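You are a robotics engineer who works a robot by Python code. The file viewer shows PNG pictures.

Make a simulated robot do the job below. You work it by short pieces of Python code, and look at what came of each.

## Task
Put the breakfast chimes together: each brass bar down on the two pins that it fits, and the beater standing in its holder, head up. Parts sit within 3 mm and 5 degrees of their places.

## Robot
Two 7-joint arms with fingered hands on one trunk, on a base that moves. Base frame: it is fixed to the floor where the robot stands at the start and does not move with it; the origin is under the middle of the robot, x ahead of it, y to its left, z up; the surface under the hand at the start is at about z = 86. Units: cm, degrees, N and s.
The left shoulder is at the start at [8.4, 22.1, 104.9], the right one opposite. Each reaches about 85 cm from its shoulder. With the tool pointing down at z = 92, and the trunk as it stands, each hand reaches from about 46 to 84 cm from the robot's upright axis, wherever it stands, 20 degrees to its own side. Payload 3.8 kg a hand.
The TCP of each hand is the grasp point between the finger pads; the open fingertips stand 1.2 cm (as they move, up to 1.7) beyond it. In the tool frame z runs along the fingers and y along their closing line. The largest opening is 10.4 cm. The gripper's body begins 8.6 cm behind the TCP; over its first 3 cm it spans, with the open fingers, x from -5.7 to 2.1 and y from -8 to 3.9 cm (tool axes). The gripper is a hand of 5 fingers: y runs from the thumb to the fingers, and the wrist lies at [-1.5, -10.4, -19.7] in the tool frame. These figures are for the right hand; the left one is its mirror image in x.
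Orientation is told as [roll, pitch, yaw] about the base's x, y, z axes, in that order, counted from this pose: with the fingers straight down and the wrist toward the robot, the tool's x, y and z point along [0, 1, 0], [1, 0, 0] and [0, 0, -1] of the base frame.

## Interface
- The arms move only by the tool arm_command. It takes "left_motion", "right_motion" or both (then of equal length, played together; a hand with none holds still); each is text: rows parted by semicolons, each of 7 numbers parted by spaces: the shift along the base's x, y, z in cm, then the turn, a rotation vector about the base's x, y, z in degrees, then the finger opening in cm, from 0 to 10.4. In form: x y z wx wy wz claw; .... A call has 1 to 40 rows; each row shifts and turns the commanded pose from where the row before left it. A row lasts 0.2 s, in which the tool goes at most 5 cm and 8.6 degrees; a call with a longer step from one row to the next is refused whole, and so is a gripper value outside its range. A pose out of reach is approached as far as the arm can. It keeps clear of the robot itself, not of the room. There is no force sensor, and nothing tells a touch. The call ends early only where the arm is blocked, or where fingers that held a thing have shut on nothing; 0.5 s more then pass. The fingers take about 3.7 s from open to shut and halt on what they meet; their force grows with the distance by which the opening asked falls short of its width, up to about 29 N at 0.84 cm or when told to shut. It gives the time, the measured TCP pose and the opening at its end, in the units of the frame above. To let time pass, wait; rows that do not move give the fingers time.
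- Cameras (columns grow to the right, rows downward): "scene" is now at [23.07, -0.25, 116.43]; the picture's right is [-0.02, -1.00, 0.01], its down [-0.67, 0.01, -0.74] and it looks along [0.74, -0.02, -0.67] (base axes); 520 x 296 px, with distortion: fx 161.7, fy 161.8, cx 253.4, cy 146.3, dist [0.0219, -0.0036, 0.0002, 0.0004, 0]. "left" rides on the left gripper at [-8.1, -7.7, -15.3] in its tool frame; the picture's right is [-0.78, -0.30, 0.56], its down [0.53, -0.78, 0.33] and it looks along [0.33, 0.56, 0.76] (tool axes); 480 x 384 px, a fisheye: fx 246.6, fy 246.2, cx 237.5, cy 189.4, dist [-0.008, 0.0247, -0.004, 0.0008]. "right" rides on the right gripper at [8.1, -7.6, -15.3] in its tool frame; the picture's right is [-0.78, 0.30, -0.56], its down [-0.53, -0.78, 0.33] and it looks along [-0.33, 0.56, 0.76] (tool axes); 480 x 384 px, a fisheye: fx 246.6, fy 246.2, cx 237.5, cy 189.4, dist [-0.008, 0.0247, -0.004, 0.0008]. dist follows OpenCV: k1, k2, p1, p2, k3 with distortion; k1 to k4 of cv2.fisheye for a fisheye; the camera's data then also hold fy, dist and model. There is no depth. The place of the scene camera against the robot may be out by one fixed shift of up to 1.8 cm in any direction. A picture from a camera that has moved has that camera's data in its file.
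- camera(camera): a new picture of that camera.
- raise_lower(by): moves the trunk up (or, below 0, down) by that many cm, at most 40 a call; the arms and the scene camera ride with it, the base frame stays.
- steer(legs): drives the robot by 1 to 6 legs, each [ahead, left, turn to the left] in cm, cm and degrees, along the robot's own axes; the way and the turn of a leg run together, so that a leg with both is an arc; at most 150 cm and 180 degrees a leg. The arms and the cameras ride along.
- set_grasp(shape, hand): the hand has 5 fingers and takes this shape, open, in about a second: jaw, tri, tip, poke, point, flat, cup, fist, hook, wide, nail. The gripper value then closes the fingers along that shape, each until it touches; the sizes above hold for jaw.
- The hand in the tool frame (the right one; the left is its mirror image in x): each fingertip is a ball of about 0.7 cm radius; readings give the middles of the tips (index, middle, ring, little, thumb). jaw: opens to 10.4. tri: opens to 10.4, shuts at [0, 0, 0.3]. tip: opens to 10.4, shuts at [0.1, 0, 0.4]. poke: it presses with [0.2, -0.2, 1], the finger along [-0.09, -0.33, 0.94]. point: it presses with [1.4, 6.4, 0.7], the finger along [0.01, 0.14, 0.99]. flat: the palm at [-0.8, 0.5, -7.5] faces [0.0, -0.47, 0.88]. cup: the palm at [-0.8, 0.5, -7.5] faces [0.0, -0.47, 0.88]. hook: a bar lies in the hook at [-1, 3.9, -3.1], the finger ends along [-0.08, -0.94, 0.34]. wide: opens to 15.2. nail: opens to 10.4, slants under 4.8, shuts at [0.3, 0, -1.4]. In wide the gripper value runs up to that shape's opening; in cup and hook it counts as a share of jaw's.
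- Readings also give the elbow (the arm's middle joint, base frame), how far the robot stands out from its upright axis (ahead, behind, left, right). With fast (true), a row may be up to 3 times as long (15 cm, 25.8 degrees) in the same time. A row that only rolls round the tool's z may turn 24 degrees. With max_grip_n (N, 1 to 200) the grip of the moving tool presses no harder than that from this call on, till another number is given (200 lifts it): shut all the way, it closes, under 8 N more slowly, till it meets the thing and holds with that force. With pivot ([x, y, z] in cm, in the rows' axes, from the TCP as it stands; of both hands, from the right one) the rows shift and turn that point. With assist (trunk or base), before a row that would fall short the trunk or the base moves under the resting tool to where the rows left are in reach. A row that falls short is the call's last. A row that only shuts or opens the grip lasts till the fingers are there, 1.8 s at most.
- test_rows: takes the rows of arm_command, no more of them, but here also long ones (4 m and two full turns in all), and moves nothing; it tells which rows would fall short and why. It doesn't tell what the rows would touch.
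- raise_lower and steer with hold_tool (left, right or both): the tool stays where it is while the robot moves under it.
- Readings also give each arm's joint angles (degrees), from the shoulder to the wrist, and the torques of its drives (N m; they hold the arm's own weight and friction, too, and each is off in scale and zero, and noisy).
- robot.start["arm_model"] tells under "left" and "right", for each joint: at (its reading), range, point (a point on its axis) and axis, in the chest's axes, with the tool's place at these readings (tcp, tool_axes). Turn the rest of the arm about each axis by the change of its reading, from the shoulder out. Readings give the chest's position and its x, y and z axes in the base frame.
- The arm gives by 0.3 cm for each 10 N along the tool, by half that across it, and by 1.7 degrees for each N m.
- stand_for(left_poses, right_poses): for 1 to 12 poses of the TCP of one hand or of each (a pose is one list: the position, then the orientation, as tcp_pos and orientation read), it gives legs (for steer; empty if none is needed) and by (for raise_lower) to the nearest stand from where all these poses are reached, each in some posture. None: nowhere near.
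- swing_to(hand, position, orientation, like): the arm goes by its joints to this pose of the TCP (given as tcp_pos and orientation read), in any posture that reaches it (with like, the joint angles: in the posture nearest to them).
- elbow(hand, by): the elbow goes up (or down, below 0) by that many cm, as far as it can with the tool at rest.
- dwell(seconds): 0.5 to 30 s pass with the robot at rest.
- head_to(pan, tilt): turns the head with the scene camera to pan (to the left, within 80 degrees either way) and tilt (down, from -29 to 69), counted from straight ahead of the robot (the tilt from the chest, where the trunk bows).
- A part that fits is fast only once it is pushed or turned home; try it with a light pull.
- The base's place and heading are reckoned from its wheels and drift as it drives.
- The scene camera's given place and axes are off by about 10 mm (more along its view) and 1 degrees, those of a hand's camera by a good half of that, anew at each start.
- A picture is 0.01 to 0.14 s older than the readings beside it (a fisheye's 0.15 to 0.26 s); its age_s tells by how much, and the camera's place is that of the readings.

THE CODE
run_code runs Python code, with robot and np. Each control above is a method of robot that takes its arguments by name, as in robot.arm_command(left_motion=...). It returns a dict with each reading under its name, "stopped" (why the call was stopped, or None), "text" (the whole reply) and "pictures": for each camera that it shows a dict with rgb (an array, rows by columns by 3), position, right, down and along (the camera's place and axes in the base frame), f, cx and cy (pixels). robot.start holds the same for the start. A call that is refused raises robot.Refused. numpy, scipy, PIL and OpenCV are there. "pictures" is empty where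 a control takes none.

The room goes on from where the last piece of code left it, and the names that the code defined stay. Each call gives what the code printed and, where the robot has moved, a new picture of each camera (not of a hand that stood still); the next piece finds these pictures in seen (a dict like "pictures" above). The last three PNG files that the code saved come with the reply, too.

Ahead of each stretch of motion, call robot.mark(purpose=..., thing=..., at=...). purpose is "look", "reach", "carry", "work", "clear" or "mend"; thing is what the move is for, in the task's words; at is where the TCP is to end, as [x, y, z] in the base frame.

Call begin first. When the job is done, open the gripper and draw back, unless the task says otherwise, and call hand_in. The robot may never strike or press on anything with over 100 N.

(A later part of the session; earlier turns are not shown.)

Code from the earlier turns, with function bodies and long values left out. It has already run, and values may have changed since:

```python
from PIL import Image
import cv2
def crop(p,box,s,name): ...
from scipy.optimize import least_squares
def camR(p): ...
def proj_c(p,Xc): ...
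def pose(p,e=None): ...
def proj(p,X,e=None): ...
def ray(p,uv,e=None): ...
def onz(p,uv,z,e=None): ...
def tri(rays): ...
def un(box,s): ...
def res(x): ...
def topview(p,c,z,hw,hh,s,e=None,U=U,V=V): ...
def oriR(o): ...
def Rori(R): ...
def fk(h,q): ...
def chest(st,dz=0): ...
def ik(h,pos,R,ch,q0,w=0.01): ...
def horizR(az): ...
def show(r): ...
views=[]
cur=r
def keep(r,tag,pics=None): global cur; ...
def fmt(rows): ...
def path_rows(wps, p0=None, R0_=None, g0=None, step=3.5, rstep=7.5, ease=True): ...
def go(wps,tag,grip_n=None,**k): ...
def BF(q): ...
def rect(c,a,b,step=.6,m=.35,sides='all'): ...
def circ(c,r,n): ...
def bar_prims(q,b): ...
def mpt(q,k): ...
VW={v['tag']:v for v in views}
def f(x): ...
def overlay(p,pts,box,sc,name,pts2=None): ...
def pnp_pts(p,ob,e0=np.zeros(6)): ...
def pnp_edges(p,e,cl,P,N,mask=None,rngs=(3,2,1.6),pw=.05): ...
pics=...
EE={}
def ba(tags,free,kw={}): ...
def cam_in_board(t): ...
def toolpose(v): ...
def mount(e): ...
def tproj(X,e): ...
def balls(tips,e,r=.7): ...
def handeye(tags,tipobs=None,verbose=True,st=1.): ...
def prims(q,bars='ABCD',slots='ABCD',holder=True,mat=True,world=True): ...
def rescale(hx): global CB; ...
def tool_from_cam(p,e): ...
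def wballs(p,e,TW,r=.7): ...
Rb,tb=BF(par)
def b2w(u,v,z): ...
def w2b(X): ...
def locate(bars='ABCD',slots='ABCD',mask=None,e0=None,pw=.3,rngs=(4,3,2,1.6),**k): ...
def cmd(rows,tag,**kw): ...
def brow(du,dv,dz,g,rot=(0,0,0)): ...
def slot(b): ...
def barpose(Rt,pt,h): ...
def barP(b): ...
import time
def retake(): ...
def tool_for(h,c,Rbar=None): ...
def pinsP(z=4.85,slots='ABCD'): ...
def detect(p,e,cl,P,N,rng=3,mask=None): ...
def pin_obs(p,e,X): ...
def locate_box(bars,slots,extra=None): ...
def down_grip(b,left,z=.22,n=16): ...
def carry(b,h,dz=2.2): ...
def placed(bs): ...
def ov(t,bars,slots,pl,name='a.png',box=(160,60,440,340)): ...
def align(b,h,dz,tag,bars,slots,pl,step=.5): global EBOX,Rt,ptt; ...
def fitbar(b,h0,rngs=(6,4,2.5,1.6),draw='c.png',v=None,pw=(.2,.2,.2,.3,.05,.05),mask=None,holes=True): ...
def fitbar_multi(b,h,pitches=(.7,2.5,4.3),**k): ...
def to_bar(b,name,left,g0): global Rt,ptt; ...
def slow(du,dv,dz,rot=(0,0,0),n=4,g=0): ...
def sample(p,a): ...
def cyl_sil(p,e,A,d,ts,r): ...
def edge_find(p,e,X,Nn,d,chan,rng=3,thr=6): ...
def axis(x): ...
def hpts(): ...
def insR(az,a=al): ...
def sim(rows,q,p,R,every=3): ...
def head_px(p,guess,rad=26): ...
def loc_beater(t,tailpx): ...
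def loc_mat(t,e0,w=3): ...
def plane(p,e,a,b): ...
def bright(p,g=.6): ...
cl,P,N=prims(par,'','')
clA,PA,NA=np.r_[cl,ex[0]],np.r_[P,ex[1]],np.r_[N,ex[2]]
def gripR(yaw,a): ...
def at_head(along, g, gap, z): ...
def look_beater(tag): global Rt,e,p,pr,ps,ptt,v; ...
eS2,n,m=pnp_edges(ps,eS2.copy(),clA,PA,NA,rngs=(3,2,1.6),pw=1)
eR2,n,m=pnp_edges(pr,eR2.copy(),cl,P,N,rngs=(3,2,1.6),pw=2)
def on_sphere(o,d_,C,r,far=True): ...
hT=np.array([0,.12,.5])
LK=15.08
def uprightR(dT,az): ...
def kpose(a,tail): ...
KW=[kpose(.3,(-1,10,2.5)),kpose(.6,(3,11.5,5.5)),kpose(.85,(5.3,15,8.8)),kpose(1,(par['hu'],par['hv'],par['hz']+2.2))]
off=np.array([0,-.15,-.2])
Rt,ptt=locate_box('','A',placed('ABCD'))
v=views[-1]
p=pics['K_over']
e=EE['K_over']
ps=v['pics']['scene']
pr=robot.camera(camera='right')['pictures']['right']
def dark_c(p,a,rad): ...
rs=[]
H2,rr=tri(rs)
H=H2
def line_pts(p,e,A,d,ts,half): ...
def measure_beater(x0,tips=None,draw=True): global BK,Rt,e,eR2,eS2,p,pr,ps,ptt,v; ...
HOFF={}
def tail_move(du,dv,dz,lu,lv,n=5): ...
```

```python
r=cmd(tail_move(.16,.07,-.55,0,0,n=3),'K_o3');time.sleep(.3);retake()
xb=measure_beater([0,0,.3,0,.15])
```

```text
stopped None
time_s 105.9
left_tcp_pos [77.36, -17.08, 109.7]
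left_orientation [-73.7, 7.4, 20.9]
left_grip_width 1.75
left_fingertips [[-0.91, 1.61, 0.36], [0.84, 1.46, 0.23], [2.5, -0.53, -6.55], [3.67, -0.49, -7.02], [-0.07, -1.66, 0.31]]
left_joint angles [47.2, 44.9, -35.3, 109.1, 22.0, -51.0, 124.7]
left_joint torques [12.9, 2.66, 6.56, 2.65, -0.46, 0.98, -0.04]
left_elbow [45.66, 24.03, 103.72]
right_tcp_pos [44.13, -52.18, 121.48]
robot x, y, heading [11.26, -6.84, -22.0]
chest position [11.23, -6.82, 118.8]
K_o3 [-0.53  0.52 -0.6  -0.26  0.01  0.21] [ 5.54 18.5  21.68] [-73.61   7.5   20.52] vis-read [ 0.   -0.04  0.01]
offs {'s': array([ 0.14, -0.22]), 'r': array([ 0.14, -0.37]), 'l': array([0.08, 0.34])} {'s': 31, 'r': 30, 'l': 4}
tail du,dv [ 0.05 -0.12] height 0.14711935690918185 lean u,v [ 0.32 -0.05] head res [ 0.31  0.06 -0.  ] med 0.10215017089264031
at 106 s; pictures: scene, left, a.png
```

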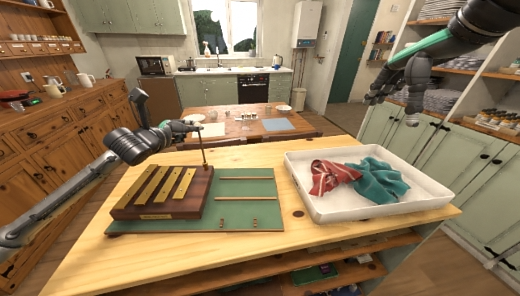

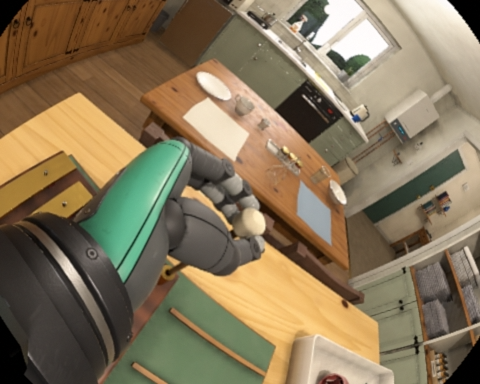

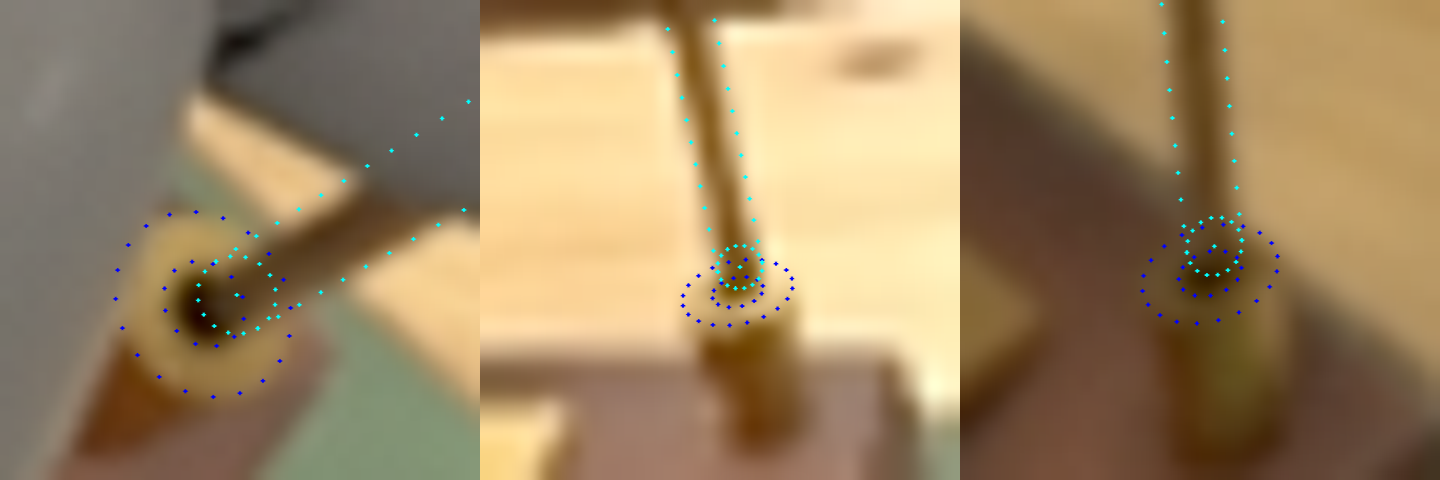

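```python
r=cmd([brow(-.02,.06,-.08,0),brow(-.01,.04,-.15,0),brow(0,0,-.2,0),brow(0,0,-.25,0),brow(0,0,-.22,0)],'K_in1');time.sleep(.3);retake()
xb=measure_beater([0,0,.3,0,-.75])
ims=[bright(q,.6) for q in (pics['K_o3'],p)]
Image.fromarray(np.hstack([cv2.resize(i[185:305,150:280],None,fx=5.5,fy=5.5,interpolation=cv2.INTER_CUBIC) for i in ims])).save('b.png')
```

```text
stopped None
time_s 107.3
left_tcp_pos [77.29, -16.88, 108.82]
left_orientation [-73.9, 7.5, 20.9]
left_grip_width 1.75
left_fingertips [[-0.91, 1.61, 0.36], [0.84, 1.46, 0.23], [2.5, -0.53, -6.55], [3.67, -0.49, -7.02], [-0.07, -1.66, 0.31]]
left_joint angles [46.0, 45.0, -35.2, 109.0, 21.2, -50.0, 125.0]
left_joint torques [13.6, 3.32, 7.14, 3.32, -0.4, 0.88, -0.04]
left_elbow [45.23, 24.33, 103.48]
right_tcp_pos [44.14, -52.18, 121.48]
robot x, y, heading [11.26, -6.84, -22.0]
chest position [11.23, -6.82, 118.8]
K_in1 [-0.62  0.5  -0.58 -0.24 -0.05  0.27] [ 5.57 18.54 20.73] [-73.52   7.54  20.49] vis-read [ 0.12 -0.22 -0.06]
offs {'s': array([ 0.14, -0.22]), 'r': array([ 0.14, -0.37]), 'l': array([0.08, 0.34])} {'s': 30, 'r': 29, 'l': 8}
tail du,dv [-0.06 -0.04] height -0.803766256922111 lean u,v [ 0.22 -0.35] head res [0.13 0.09 0.  ] med 0.06059022195003054
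at 107 s; pictures: scene, left, a.png, b.png
```

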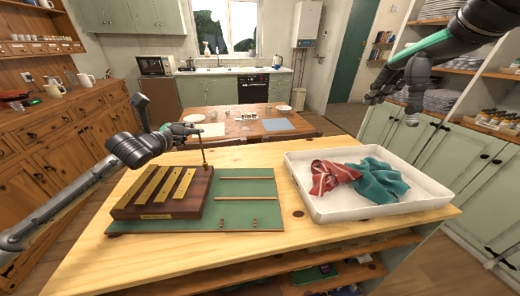

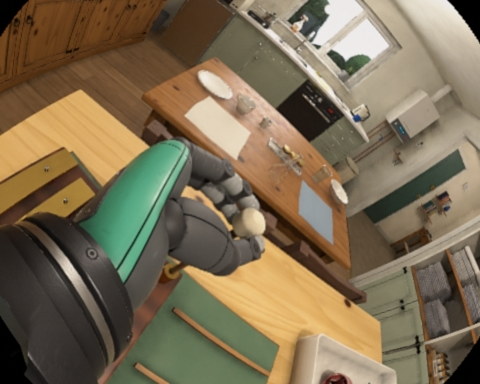

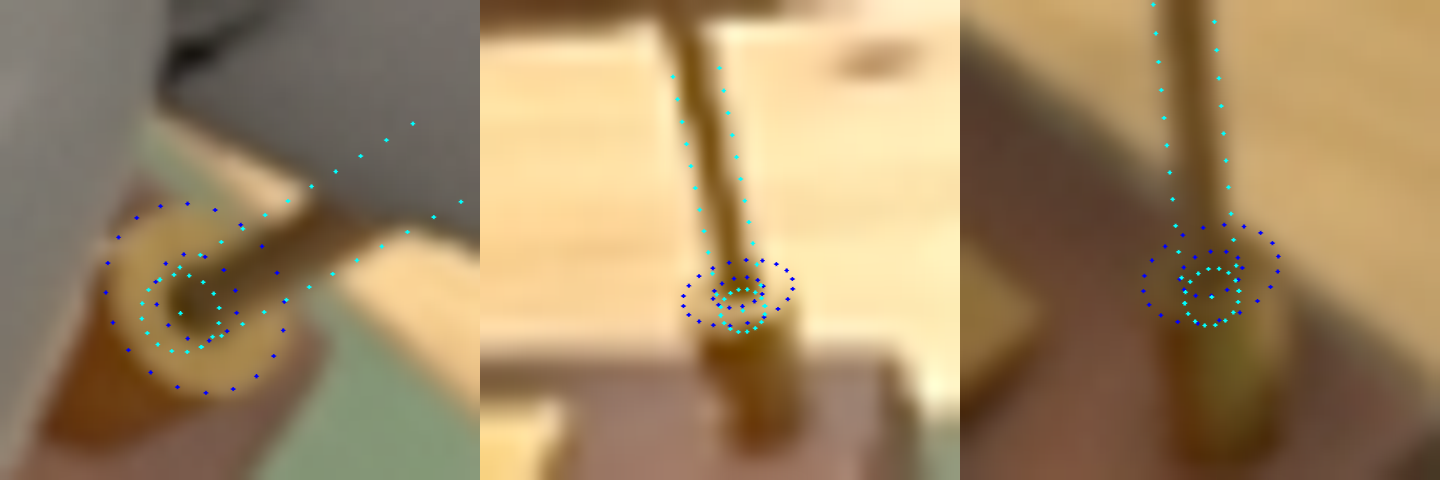

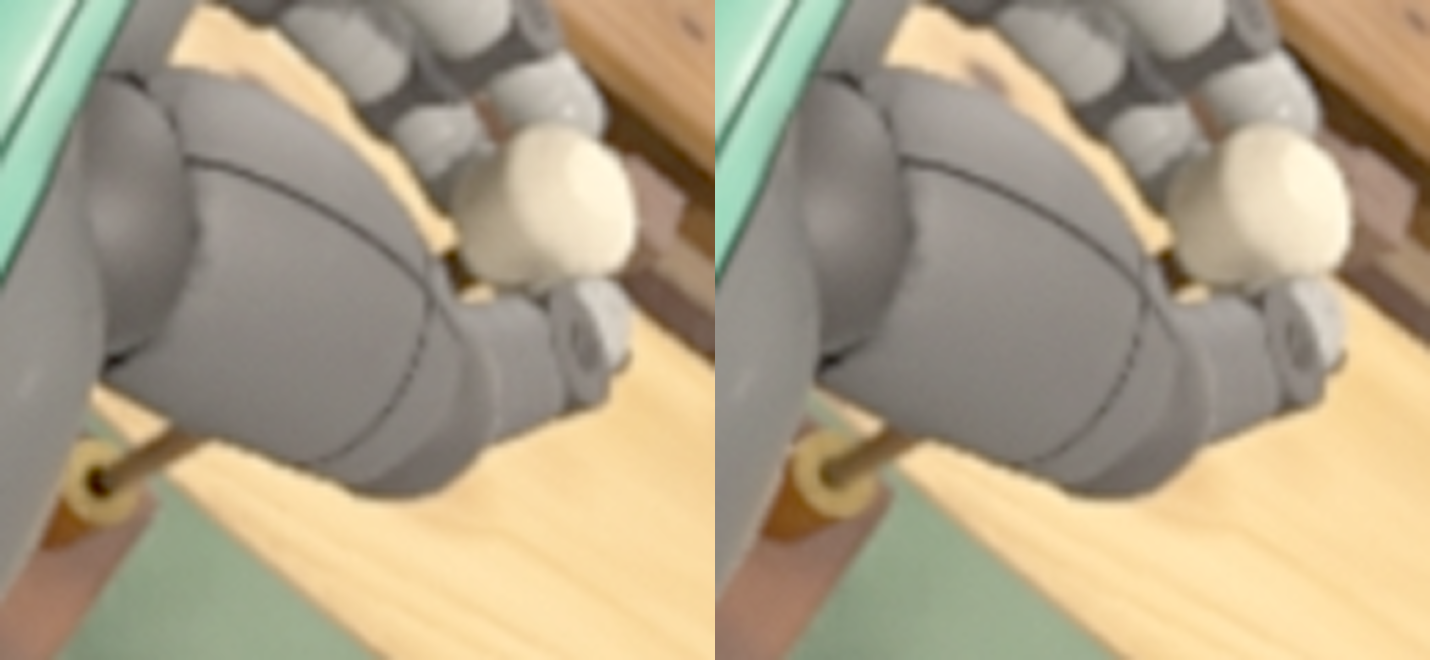

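```python
r=cmd([brow(0,0,z,0) for z in (-.3,-.5,-.5,-.45,-.3,-.15)],'K_in2');time.sleep(.3);retake()
xb=measure_beater([0,0,.3,0,-3.])
ims=[bright(q,.6) for q in (pics['K_o3'],p)]
Image.fromarray(np.hstack([cv2.resize(i[185:305,150:280],None,fx=5.5,fy=5.5,interpolation=cv2.INTER_CUBIC) for i in ims])).save('b.png')
```

```text
stopped None
time_s 109.0
left_tcp_pos [77.24, -16.86, 106.63]
left_orientation [-73.8, 7.2, 21.0]
left_grip_width 1.7
left_fingertips [[-0.92, 1.7, 0.4], [0.88, 1.5, 0.36], [2.5, -0.53, -6.55], [3.67, -0.49, -7.02], [-0.07, -1.66, 0.31]]
left_joint angles [43.9, 45.4, -36.3, 108.4, 18.4, -47.3, 127.0]
left_joint torques [12.6, 2.4, 6.28, 3.38, -0.46, 0.96, -0.06]
left_elbow [44.8, 24.77, 102.47]
right_tcp_pos [44.13, -52.18, 121.49]
robot x, y, heading [11.26, -6.84, -22.0]
chest position [11.22, -6.83, 118.82]
K_in2 [-0.67  0.65 -0.65 -0.38 -0.07  0.31] [ 5.41 18.68 18.61] [-73.5    7.52  20.55] vis-read [ 0.08 -0.04  0.02]
offs {'s': array([ 0.14, -0.22]), 'r': array([ 0.14, -0.37]), 'l': array([0.08, 0.34])} {'s': 27, 'r': 25, 'l': 2}
tail du,dv [-0. -0.] height -2.9209149305427404 lean u,v [0.59 0.36] head res [ 0.45  0.03 -0.  ] med 0.034702462934062685
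at 109 s; pictures: scene, left, a.png, b.png
```

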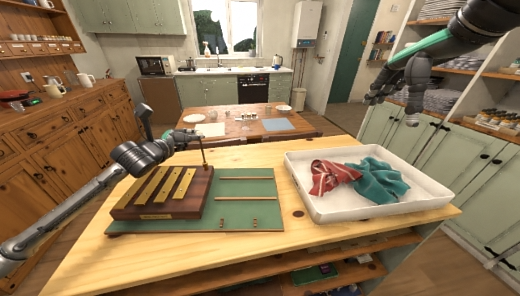

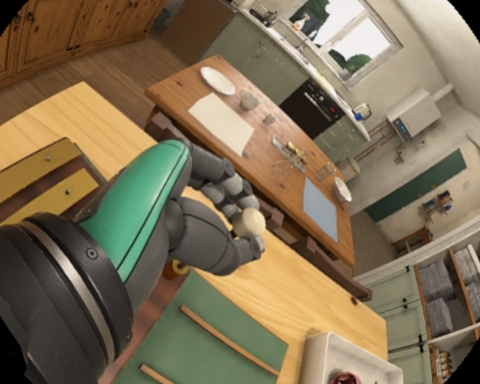

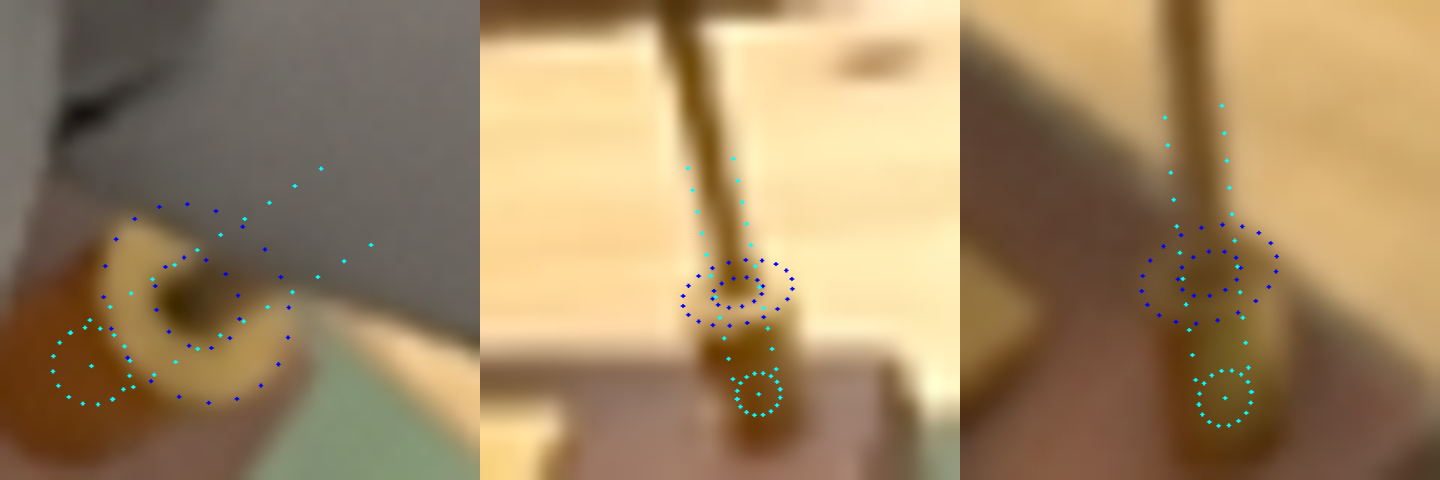

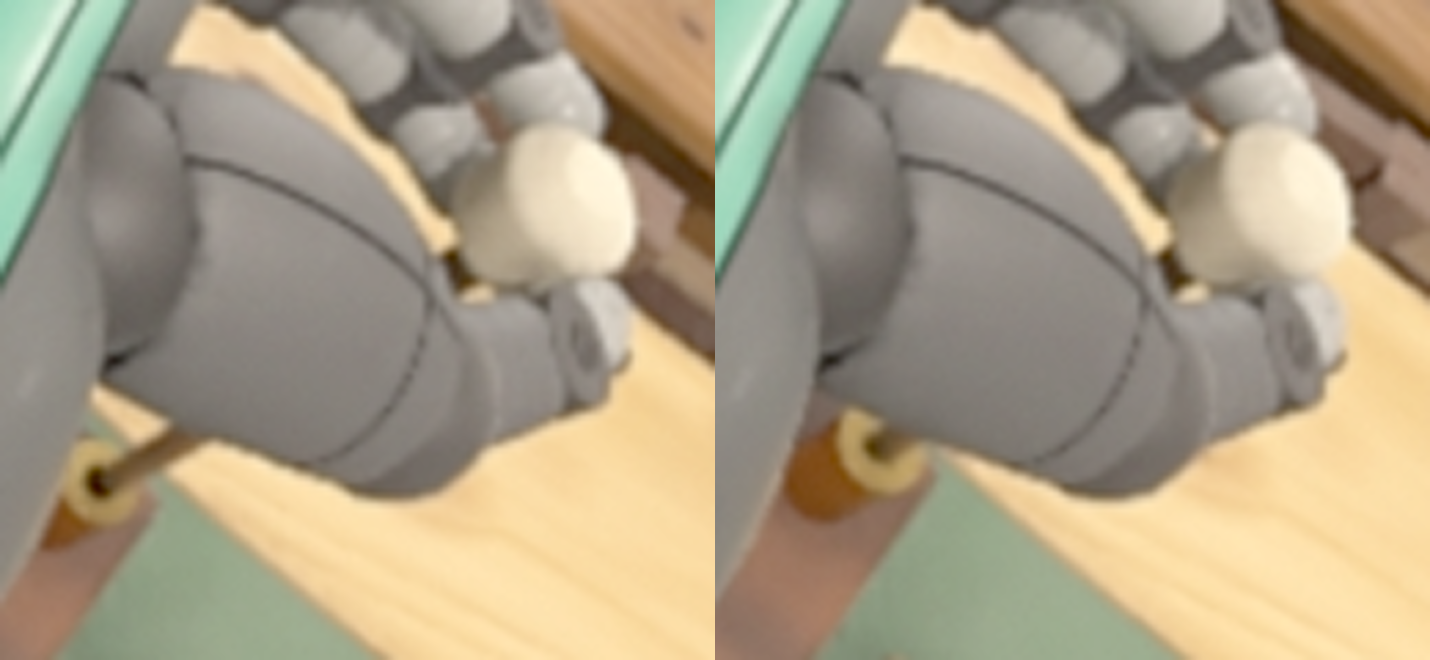

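```python
r=cmd([brow(0,0,-.16,0),brow(0,0,-.12,0)],'K_in3');pics['K_in3']=views[-1]['pics']['left']
robot.mark(purpose='clear',thing='beater',at=[68.,0.,114.])
r=cmd([brow(0,0,0,5.5)],'K_open');time.sleep(.5);retake()
xb=measure_beater([0,0,.3,0,-3.2])
ims=[bright(q,.6) for q in (pics['K_in3'],p)]
Image.fromarray(np.hstack([cv2.resize(i[185:305,150:280],None,fx=5.5,fy=5.5,interpolation=cv2.INTER_CUBIC) for i in ims])).save('b.png')
```

```text
stopped None
time_s 109.5
left_tcp_pos [77.42, -17.04, 106.48]
left_orientation [-73.8, 7.2, 20.8]
left_grip_width 1.7
left_fingertips [[-0.92, 1.7, 0.4], [0.88, 1.5, 0.36], [2.5, -0.53, -6.55], [3.67, -0.49, -7.02], [-0.07, -1.66, 0.31]]
left_joint angles [43.6, 45.4, -36.4, 108.2, 18.3, -46.9, 127.0]
left_joint torques [12.35, 3.21, 6.75, 2.9, -0.45, 0.84, 0.0]
left_elbow [44.67, 24.68, 102.7]
right_tcp_pos [44.13, -52.18, 121.47]
robot x, y, heading [11.26, -6.84, -22.0]
chest position [11.22, -6.82, 118.82]
stopped None
time_s 111.2
left_tcp_pos [77.43, -17.06, 106.44]
left_orientation [-73.8, 7.4, 20.9]
left_grip_width 5.51
left_fingertips [[-0.89, 3.38, 0.33], [0.91, 3.49, 0.41], [2.48, -0.67, -5.61], [3.71, -0.67, -6.46], [0.02, -3.63, 0.28]]
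left_joint angles [43.6, 45.4, -36.4, 108.1, 18.3, -46.9, 127.0]
left_joint torques [13.31, 3.06, 6.4, 3.68, -0.46, 0.87, -0.03]
left_elbow [44.67, 24.68, 102.7]
right_tcp_pos [44.13, -52.18, 121.48]
robot x, y, heading [11.26, -6.84, -22.0]
chest position [11.22, -6.82, 118.82]
K_open [-0.64  0.65 -0.65 -0.36 -0.05  0.27] [ 5.56 18.7  18.21] [-73.51   7.57  20.5 ] vis-read [ 0.04  0.12 -0.19]
offs {'s': array([ 0.14, -0.22]), 'r': array([ 0.14, -0.37]), 'l': array([0.08, 0.34])} {'s': 25, 'r': 19, 'l': 0}
tail du,dv [-0.    0.02] height -3.318822852784498 lean u,v [-0.45 -1.23] head res [-0.1  -0.18 -0.  ] med 0.06275435979297003
at 111 s; pictures: scene, left, a.png, b.png
```

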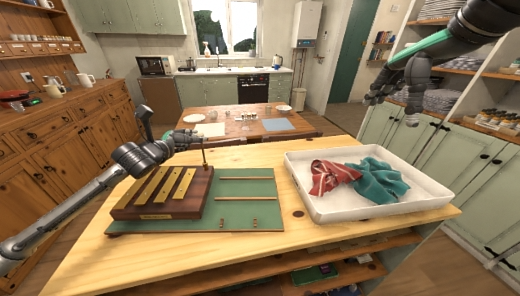

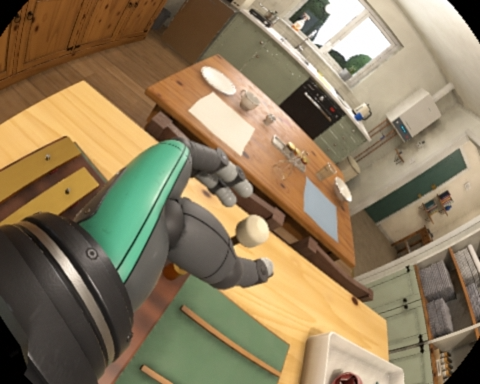

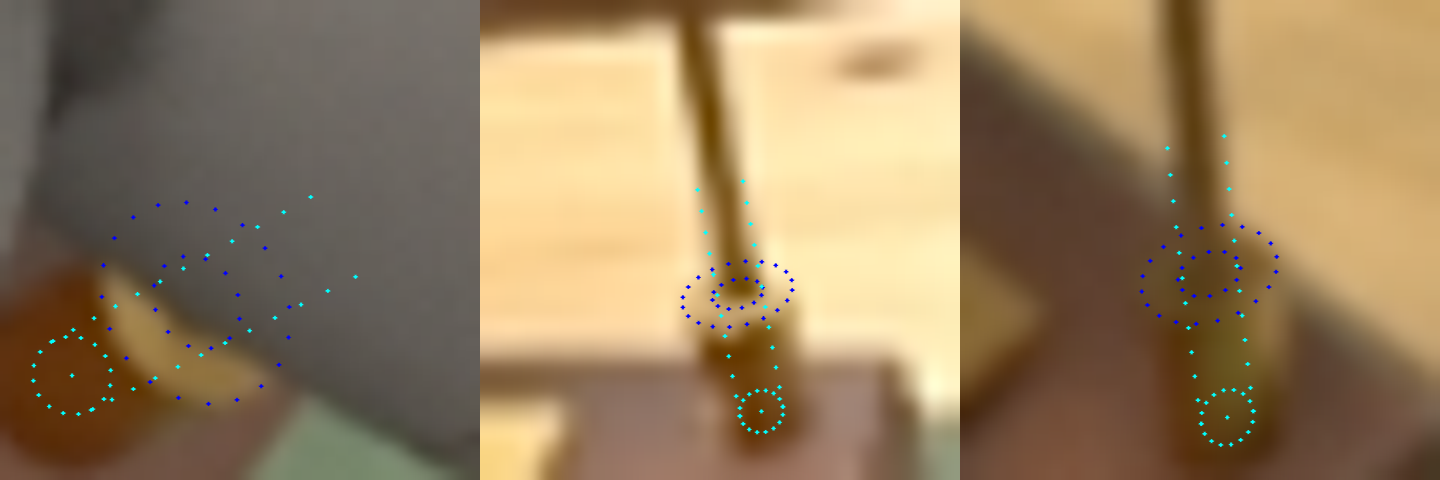

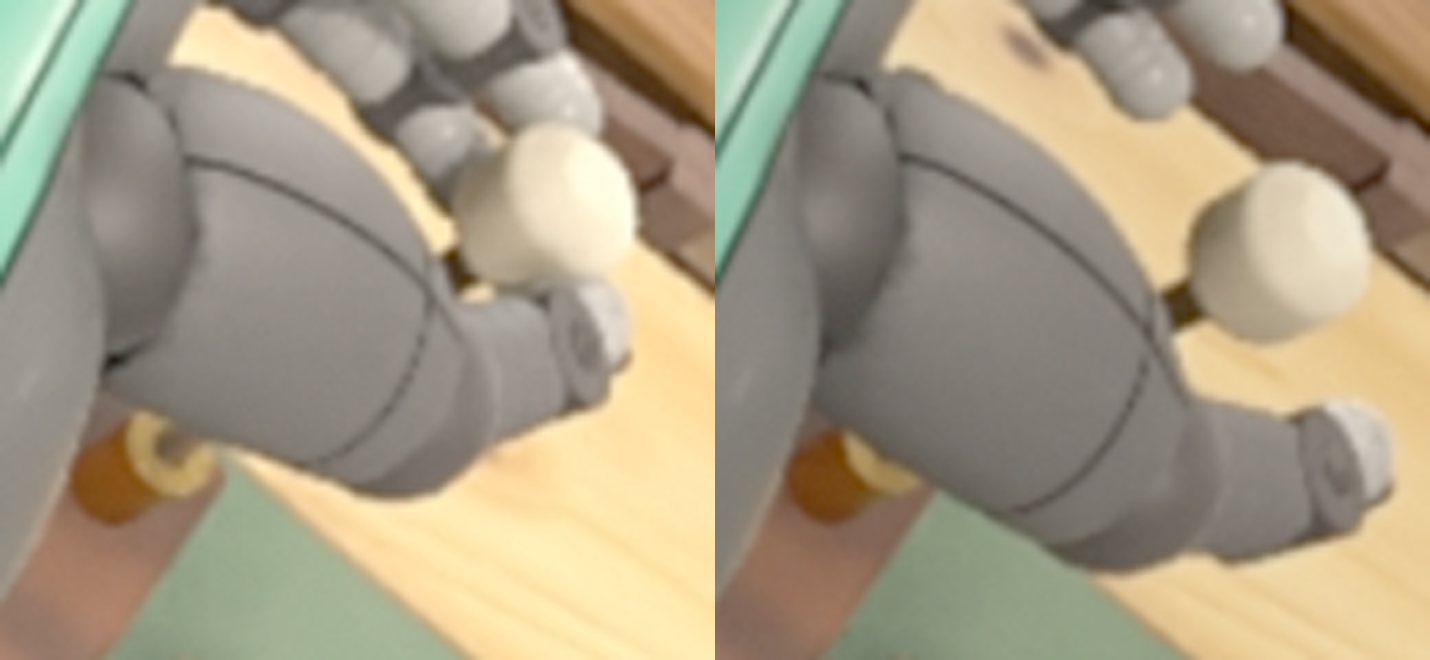

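```python
p0=np.array(cur['left_tcp_pos']);Rc=oriR(cur['left_orientation'])
w=[(p0-Rc[:,2]*5,Rc,10.4,2),(np.array([68,0,114.]),Rc,10.4,3.5)]
t=robot.test_rows(left_motion=fmt(path_rows(w)))['text'];print(t)
r=go(w if t.startswith('every') else [(p0-Rc[:,2]*14,Rc,10.4,2.5)],'end');time.sleep(.5);retake()
v=views[-1];ps=v['pics']['scene'];p=v['pics']['left'];pr=robot.camera(camera='right')['pictures']['right']
eS2,n,m=pnp_edges(ps,eS2.copy(),clA,PA,NA,rngs=(3,2,1.6),pw=1);print(eS2,n,m)
crop(ps,(95,115,295,245),6,'a.png')
hd=b2w(6.07-.1,18.53-.32,3.1+LK)
overlay(ps,proj(ps,PA,eS2),(100,115,230,225),9,'b.png',np.r_[wballs(ps,eS2,[hd],1.35),proj(ps,pinsP(4.9),eS2)])
pics['end']=p;VW['end']=v
e,n,m=pnp_edges(p,EE['K_open'].copy(),clA,PA,NA,rngs=(4,3,2,1.6),pw=1);print(e,n,m);EE['end']=e
overlay(p,proj(p,PA,e),(100,150,340,384),5,'c.png',np.r_[wballs(p,e,[hd],1.35),proj(p,pinsP(4.9),e)])
```

```text
every row is in reach
left fingertips at the last pose, as now bent (base frame): [[71.4, 0.9, 114.2], [71.1, 1.3, 112.5], [65.0, 5.6, 113.2], [64.6, 6.5, 112.3], [64.7, -1.3, 114.3]]
9 rows
stopped None
time_s 113.7
left_tcp_pos [67.84, 0.25, 113.77]
left_orientation [-73.8, 7.4, 20.9]
left_grip_width 10.33
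left_fingertips [[-0.87, 5.86, 0.22], [0.93, 5.87, 0.33], [2.54, -0.73, -5.53], [3.59, -0.82, -6.21], [0.04, -6.01, 0.08]]
left_joint angles [40.0, 111.0, -38.8, 136.6, 21.0, -21.6, 171.5]
left_joint torques [5.3, 7.41, 6.85, -2.46, -0.24, 0.23, -0.03]
left_elbow [30.88, 39.29, 126.86]
right_tcp_pos [44.09, -52.16, 121.37]
robot x, y, heading [11.27, -6.84, -22.0]
chest position [11.25, -6.84, 118.81]
[ 1.58 -0.21 -0.81  0.4   0.55  0.55] 323 0.09543958676384243
[-0.82  0.23 -0.81 -0.38  0.19  0.23] 98 0.08837769730044687
at 114 s; pictures: scene, left, a.png, b.png, c.png
```

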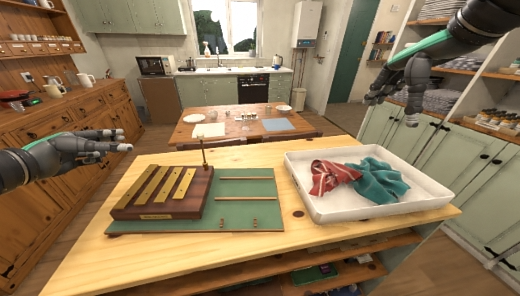

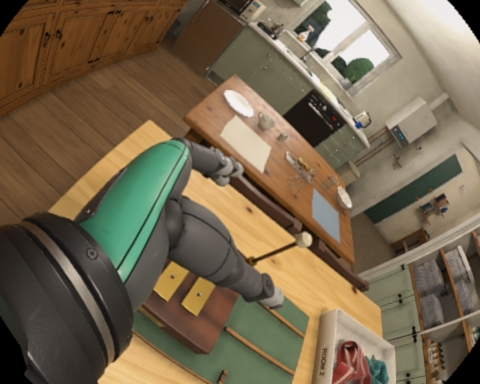

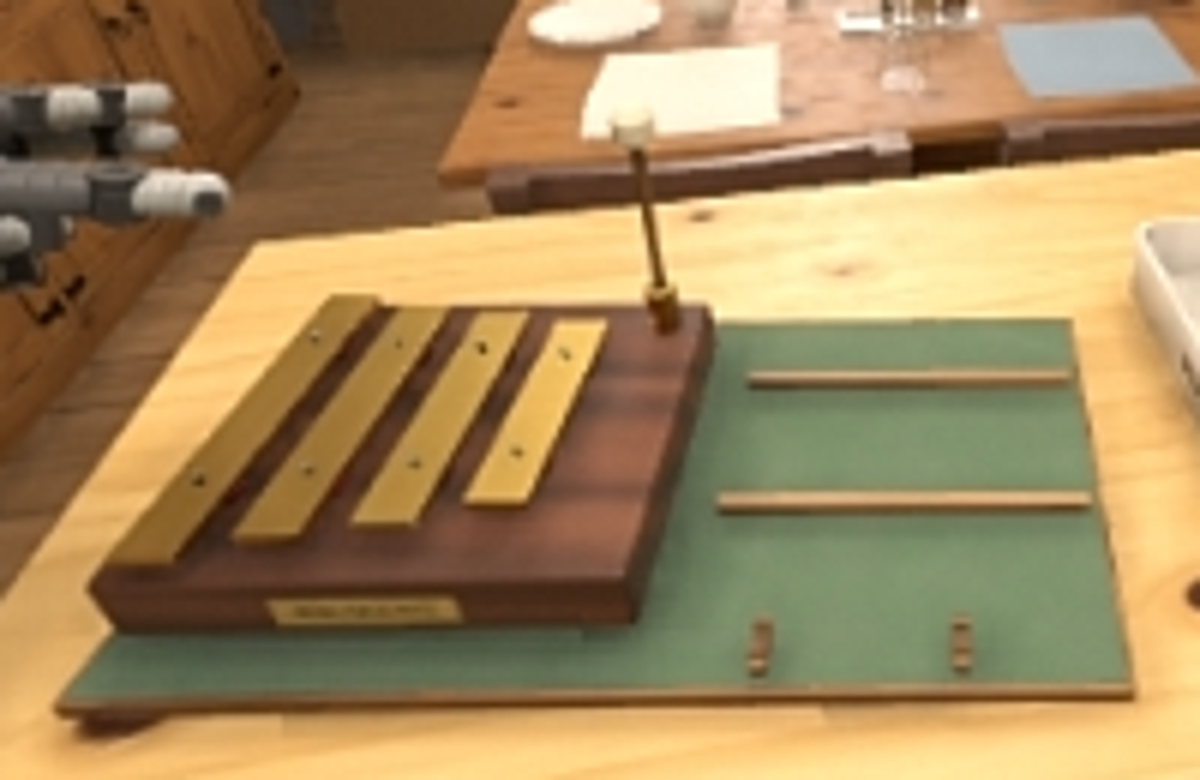

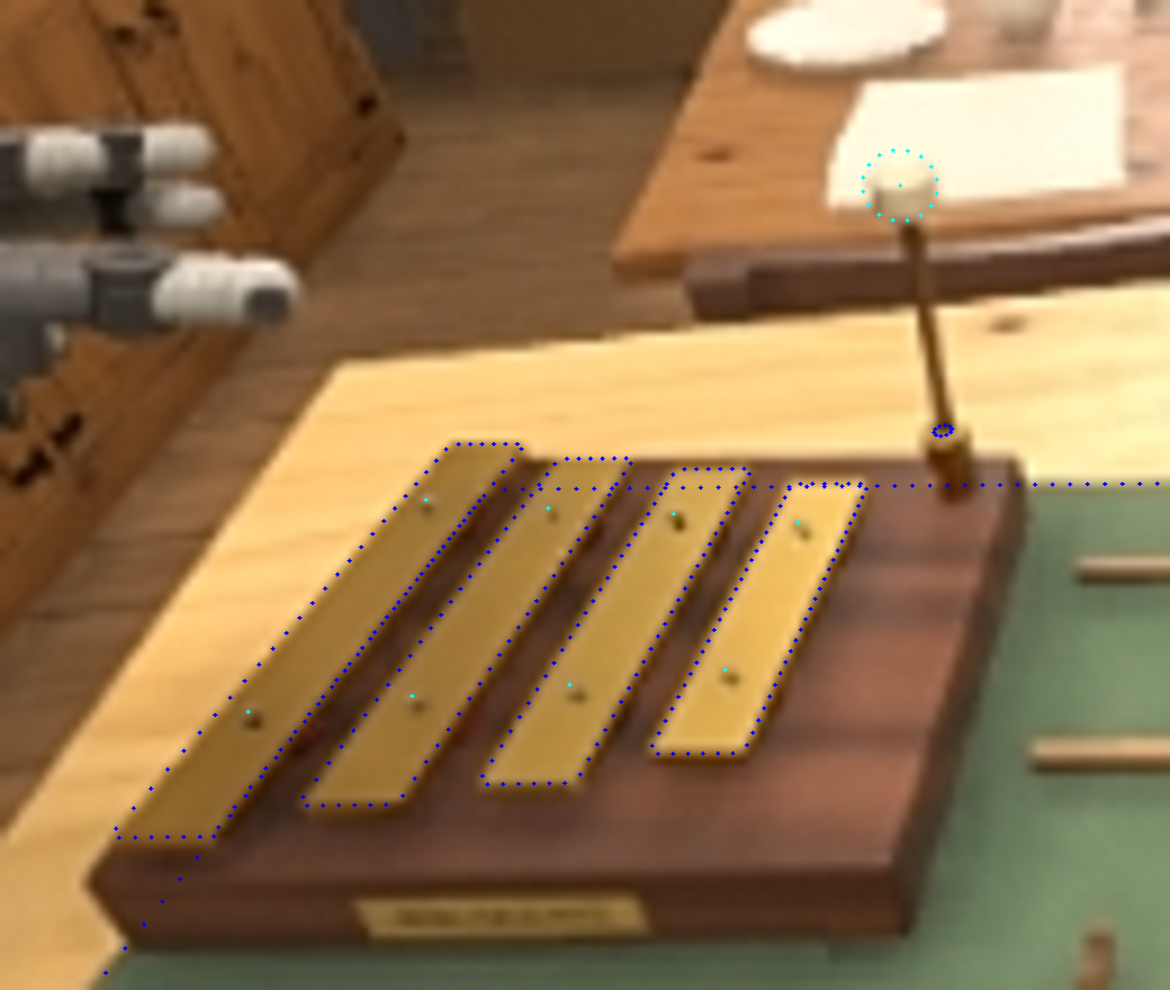

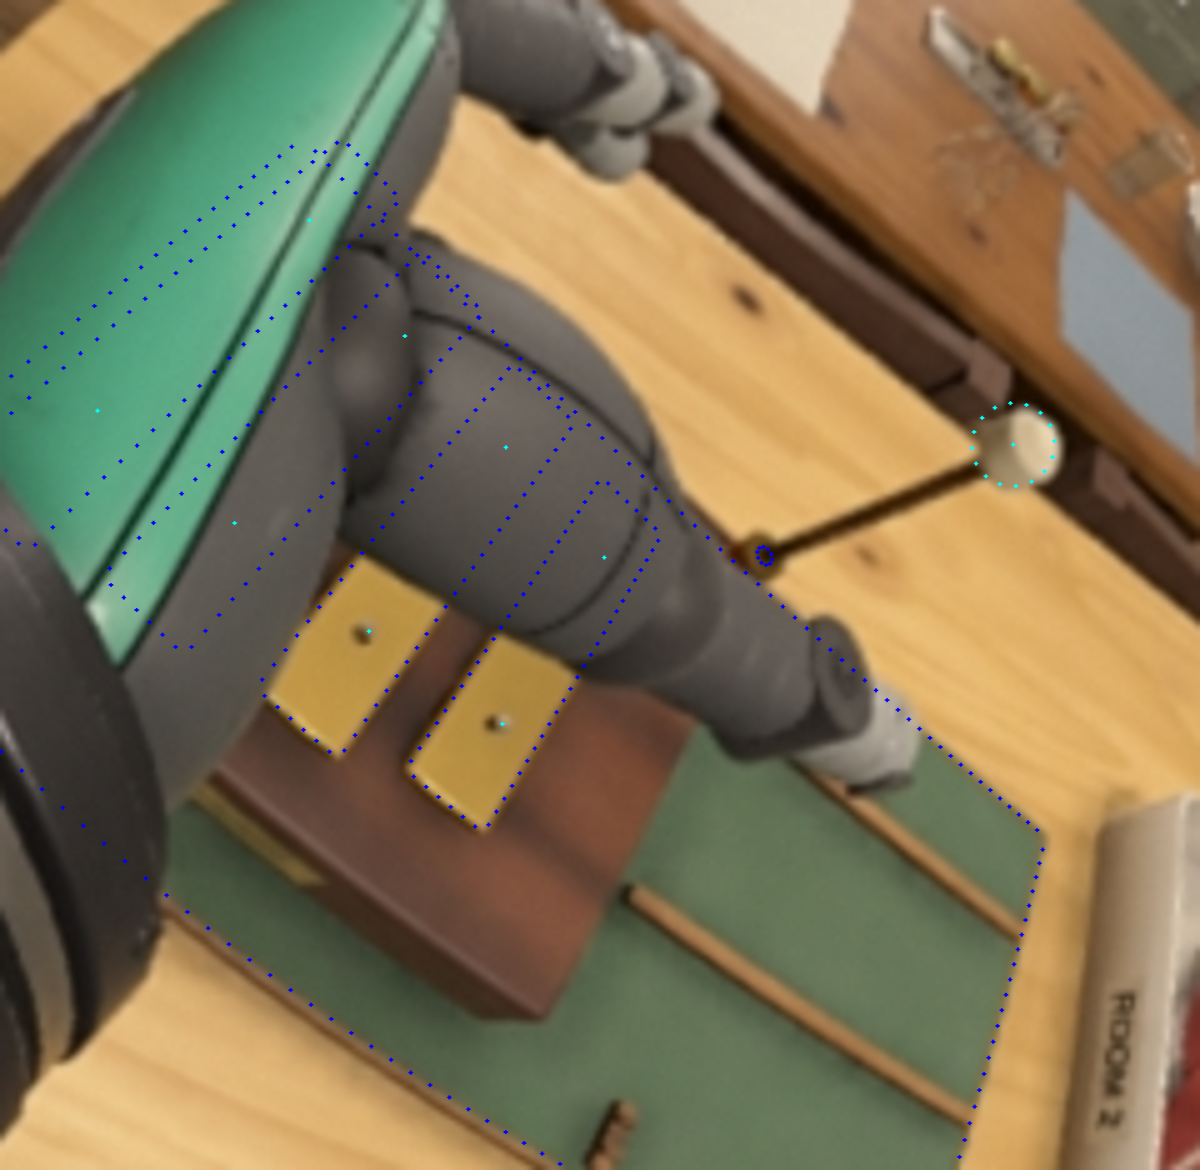

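Request:
hand_in()

```text
Handed in.
```

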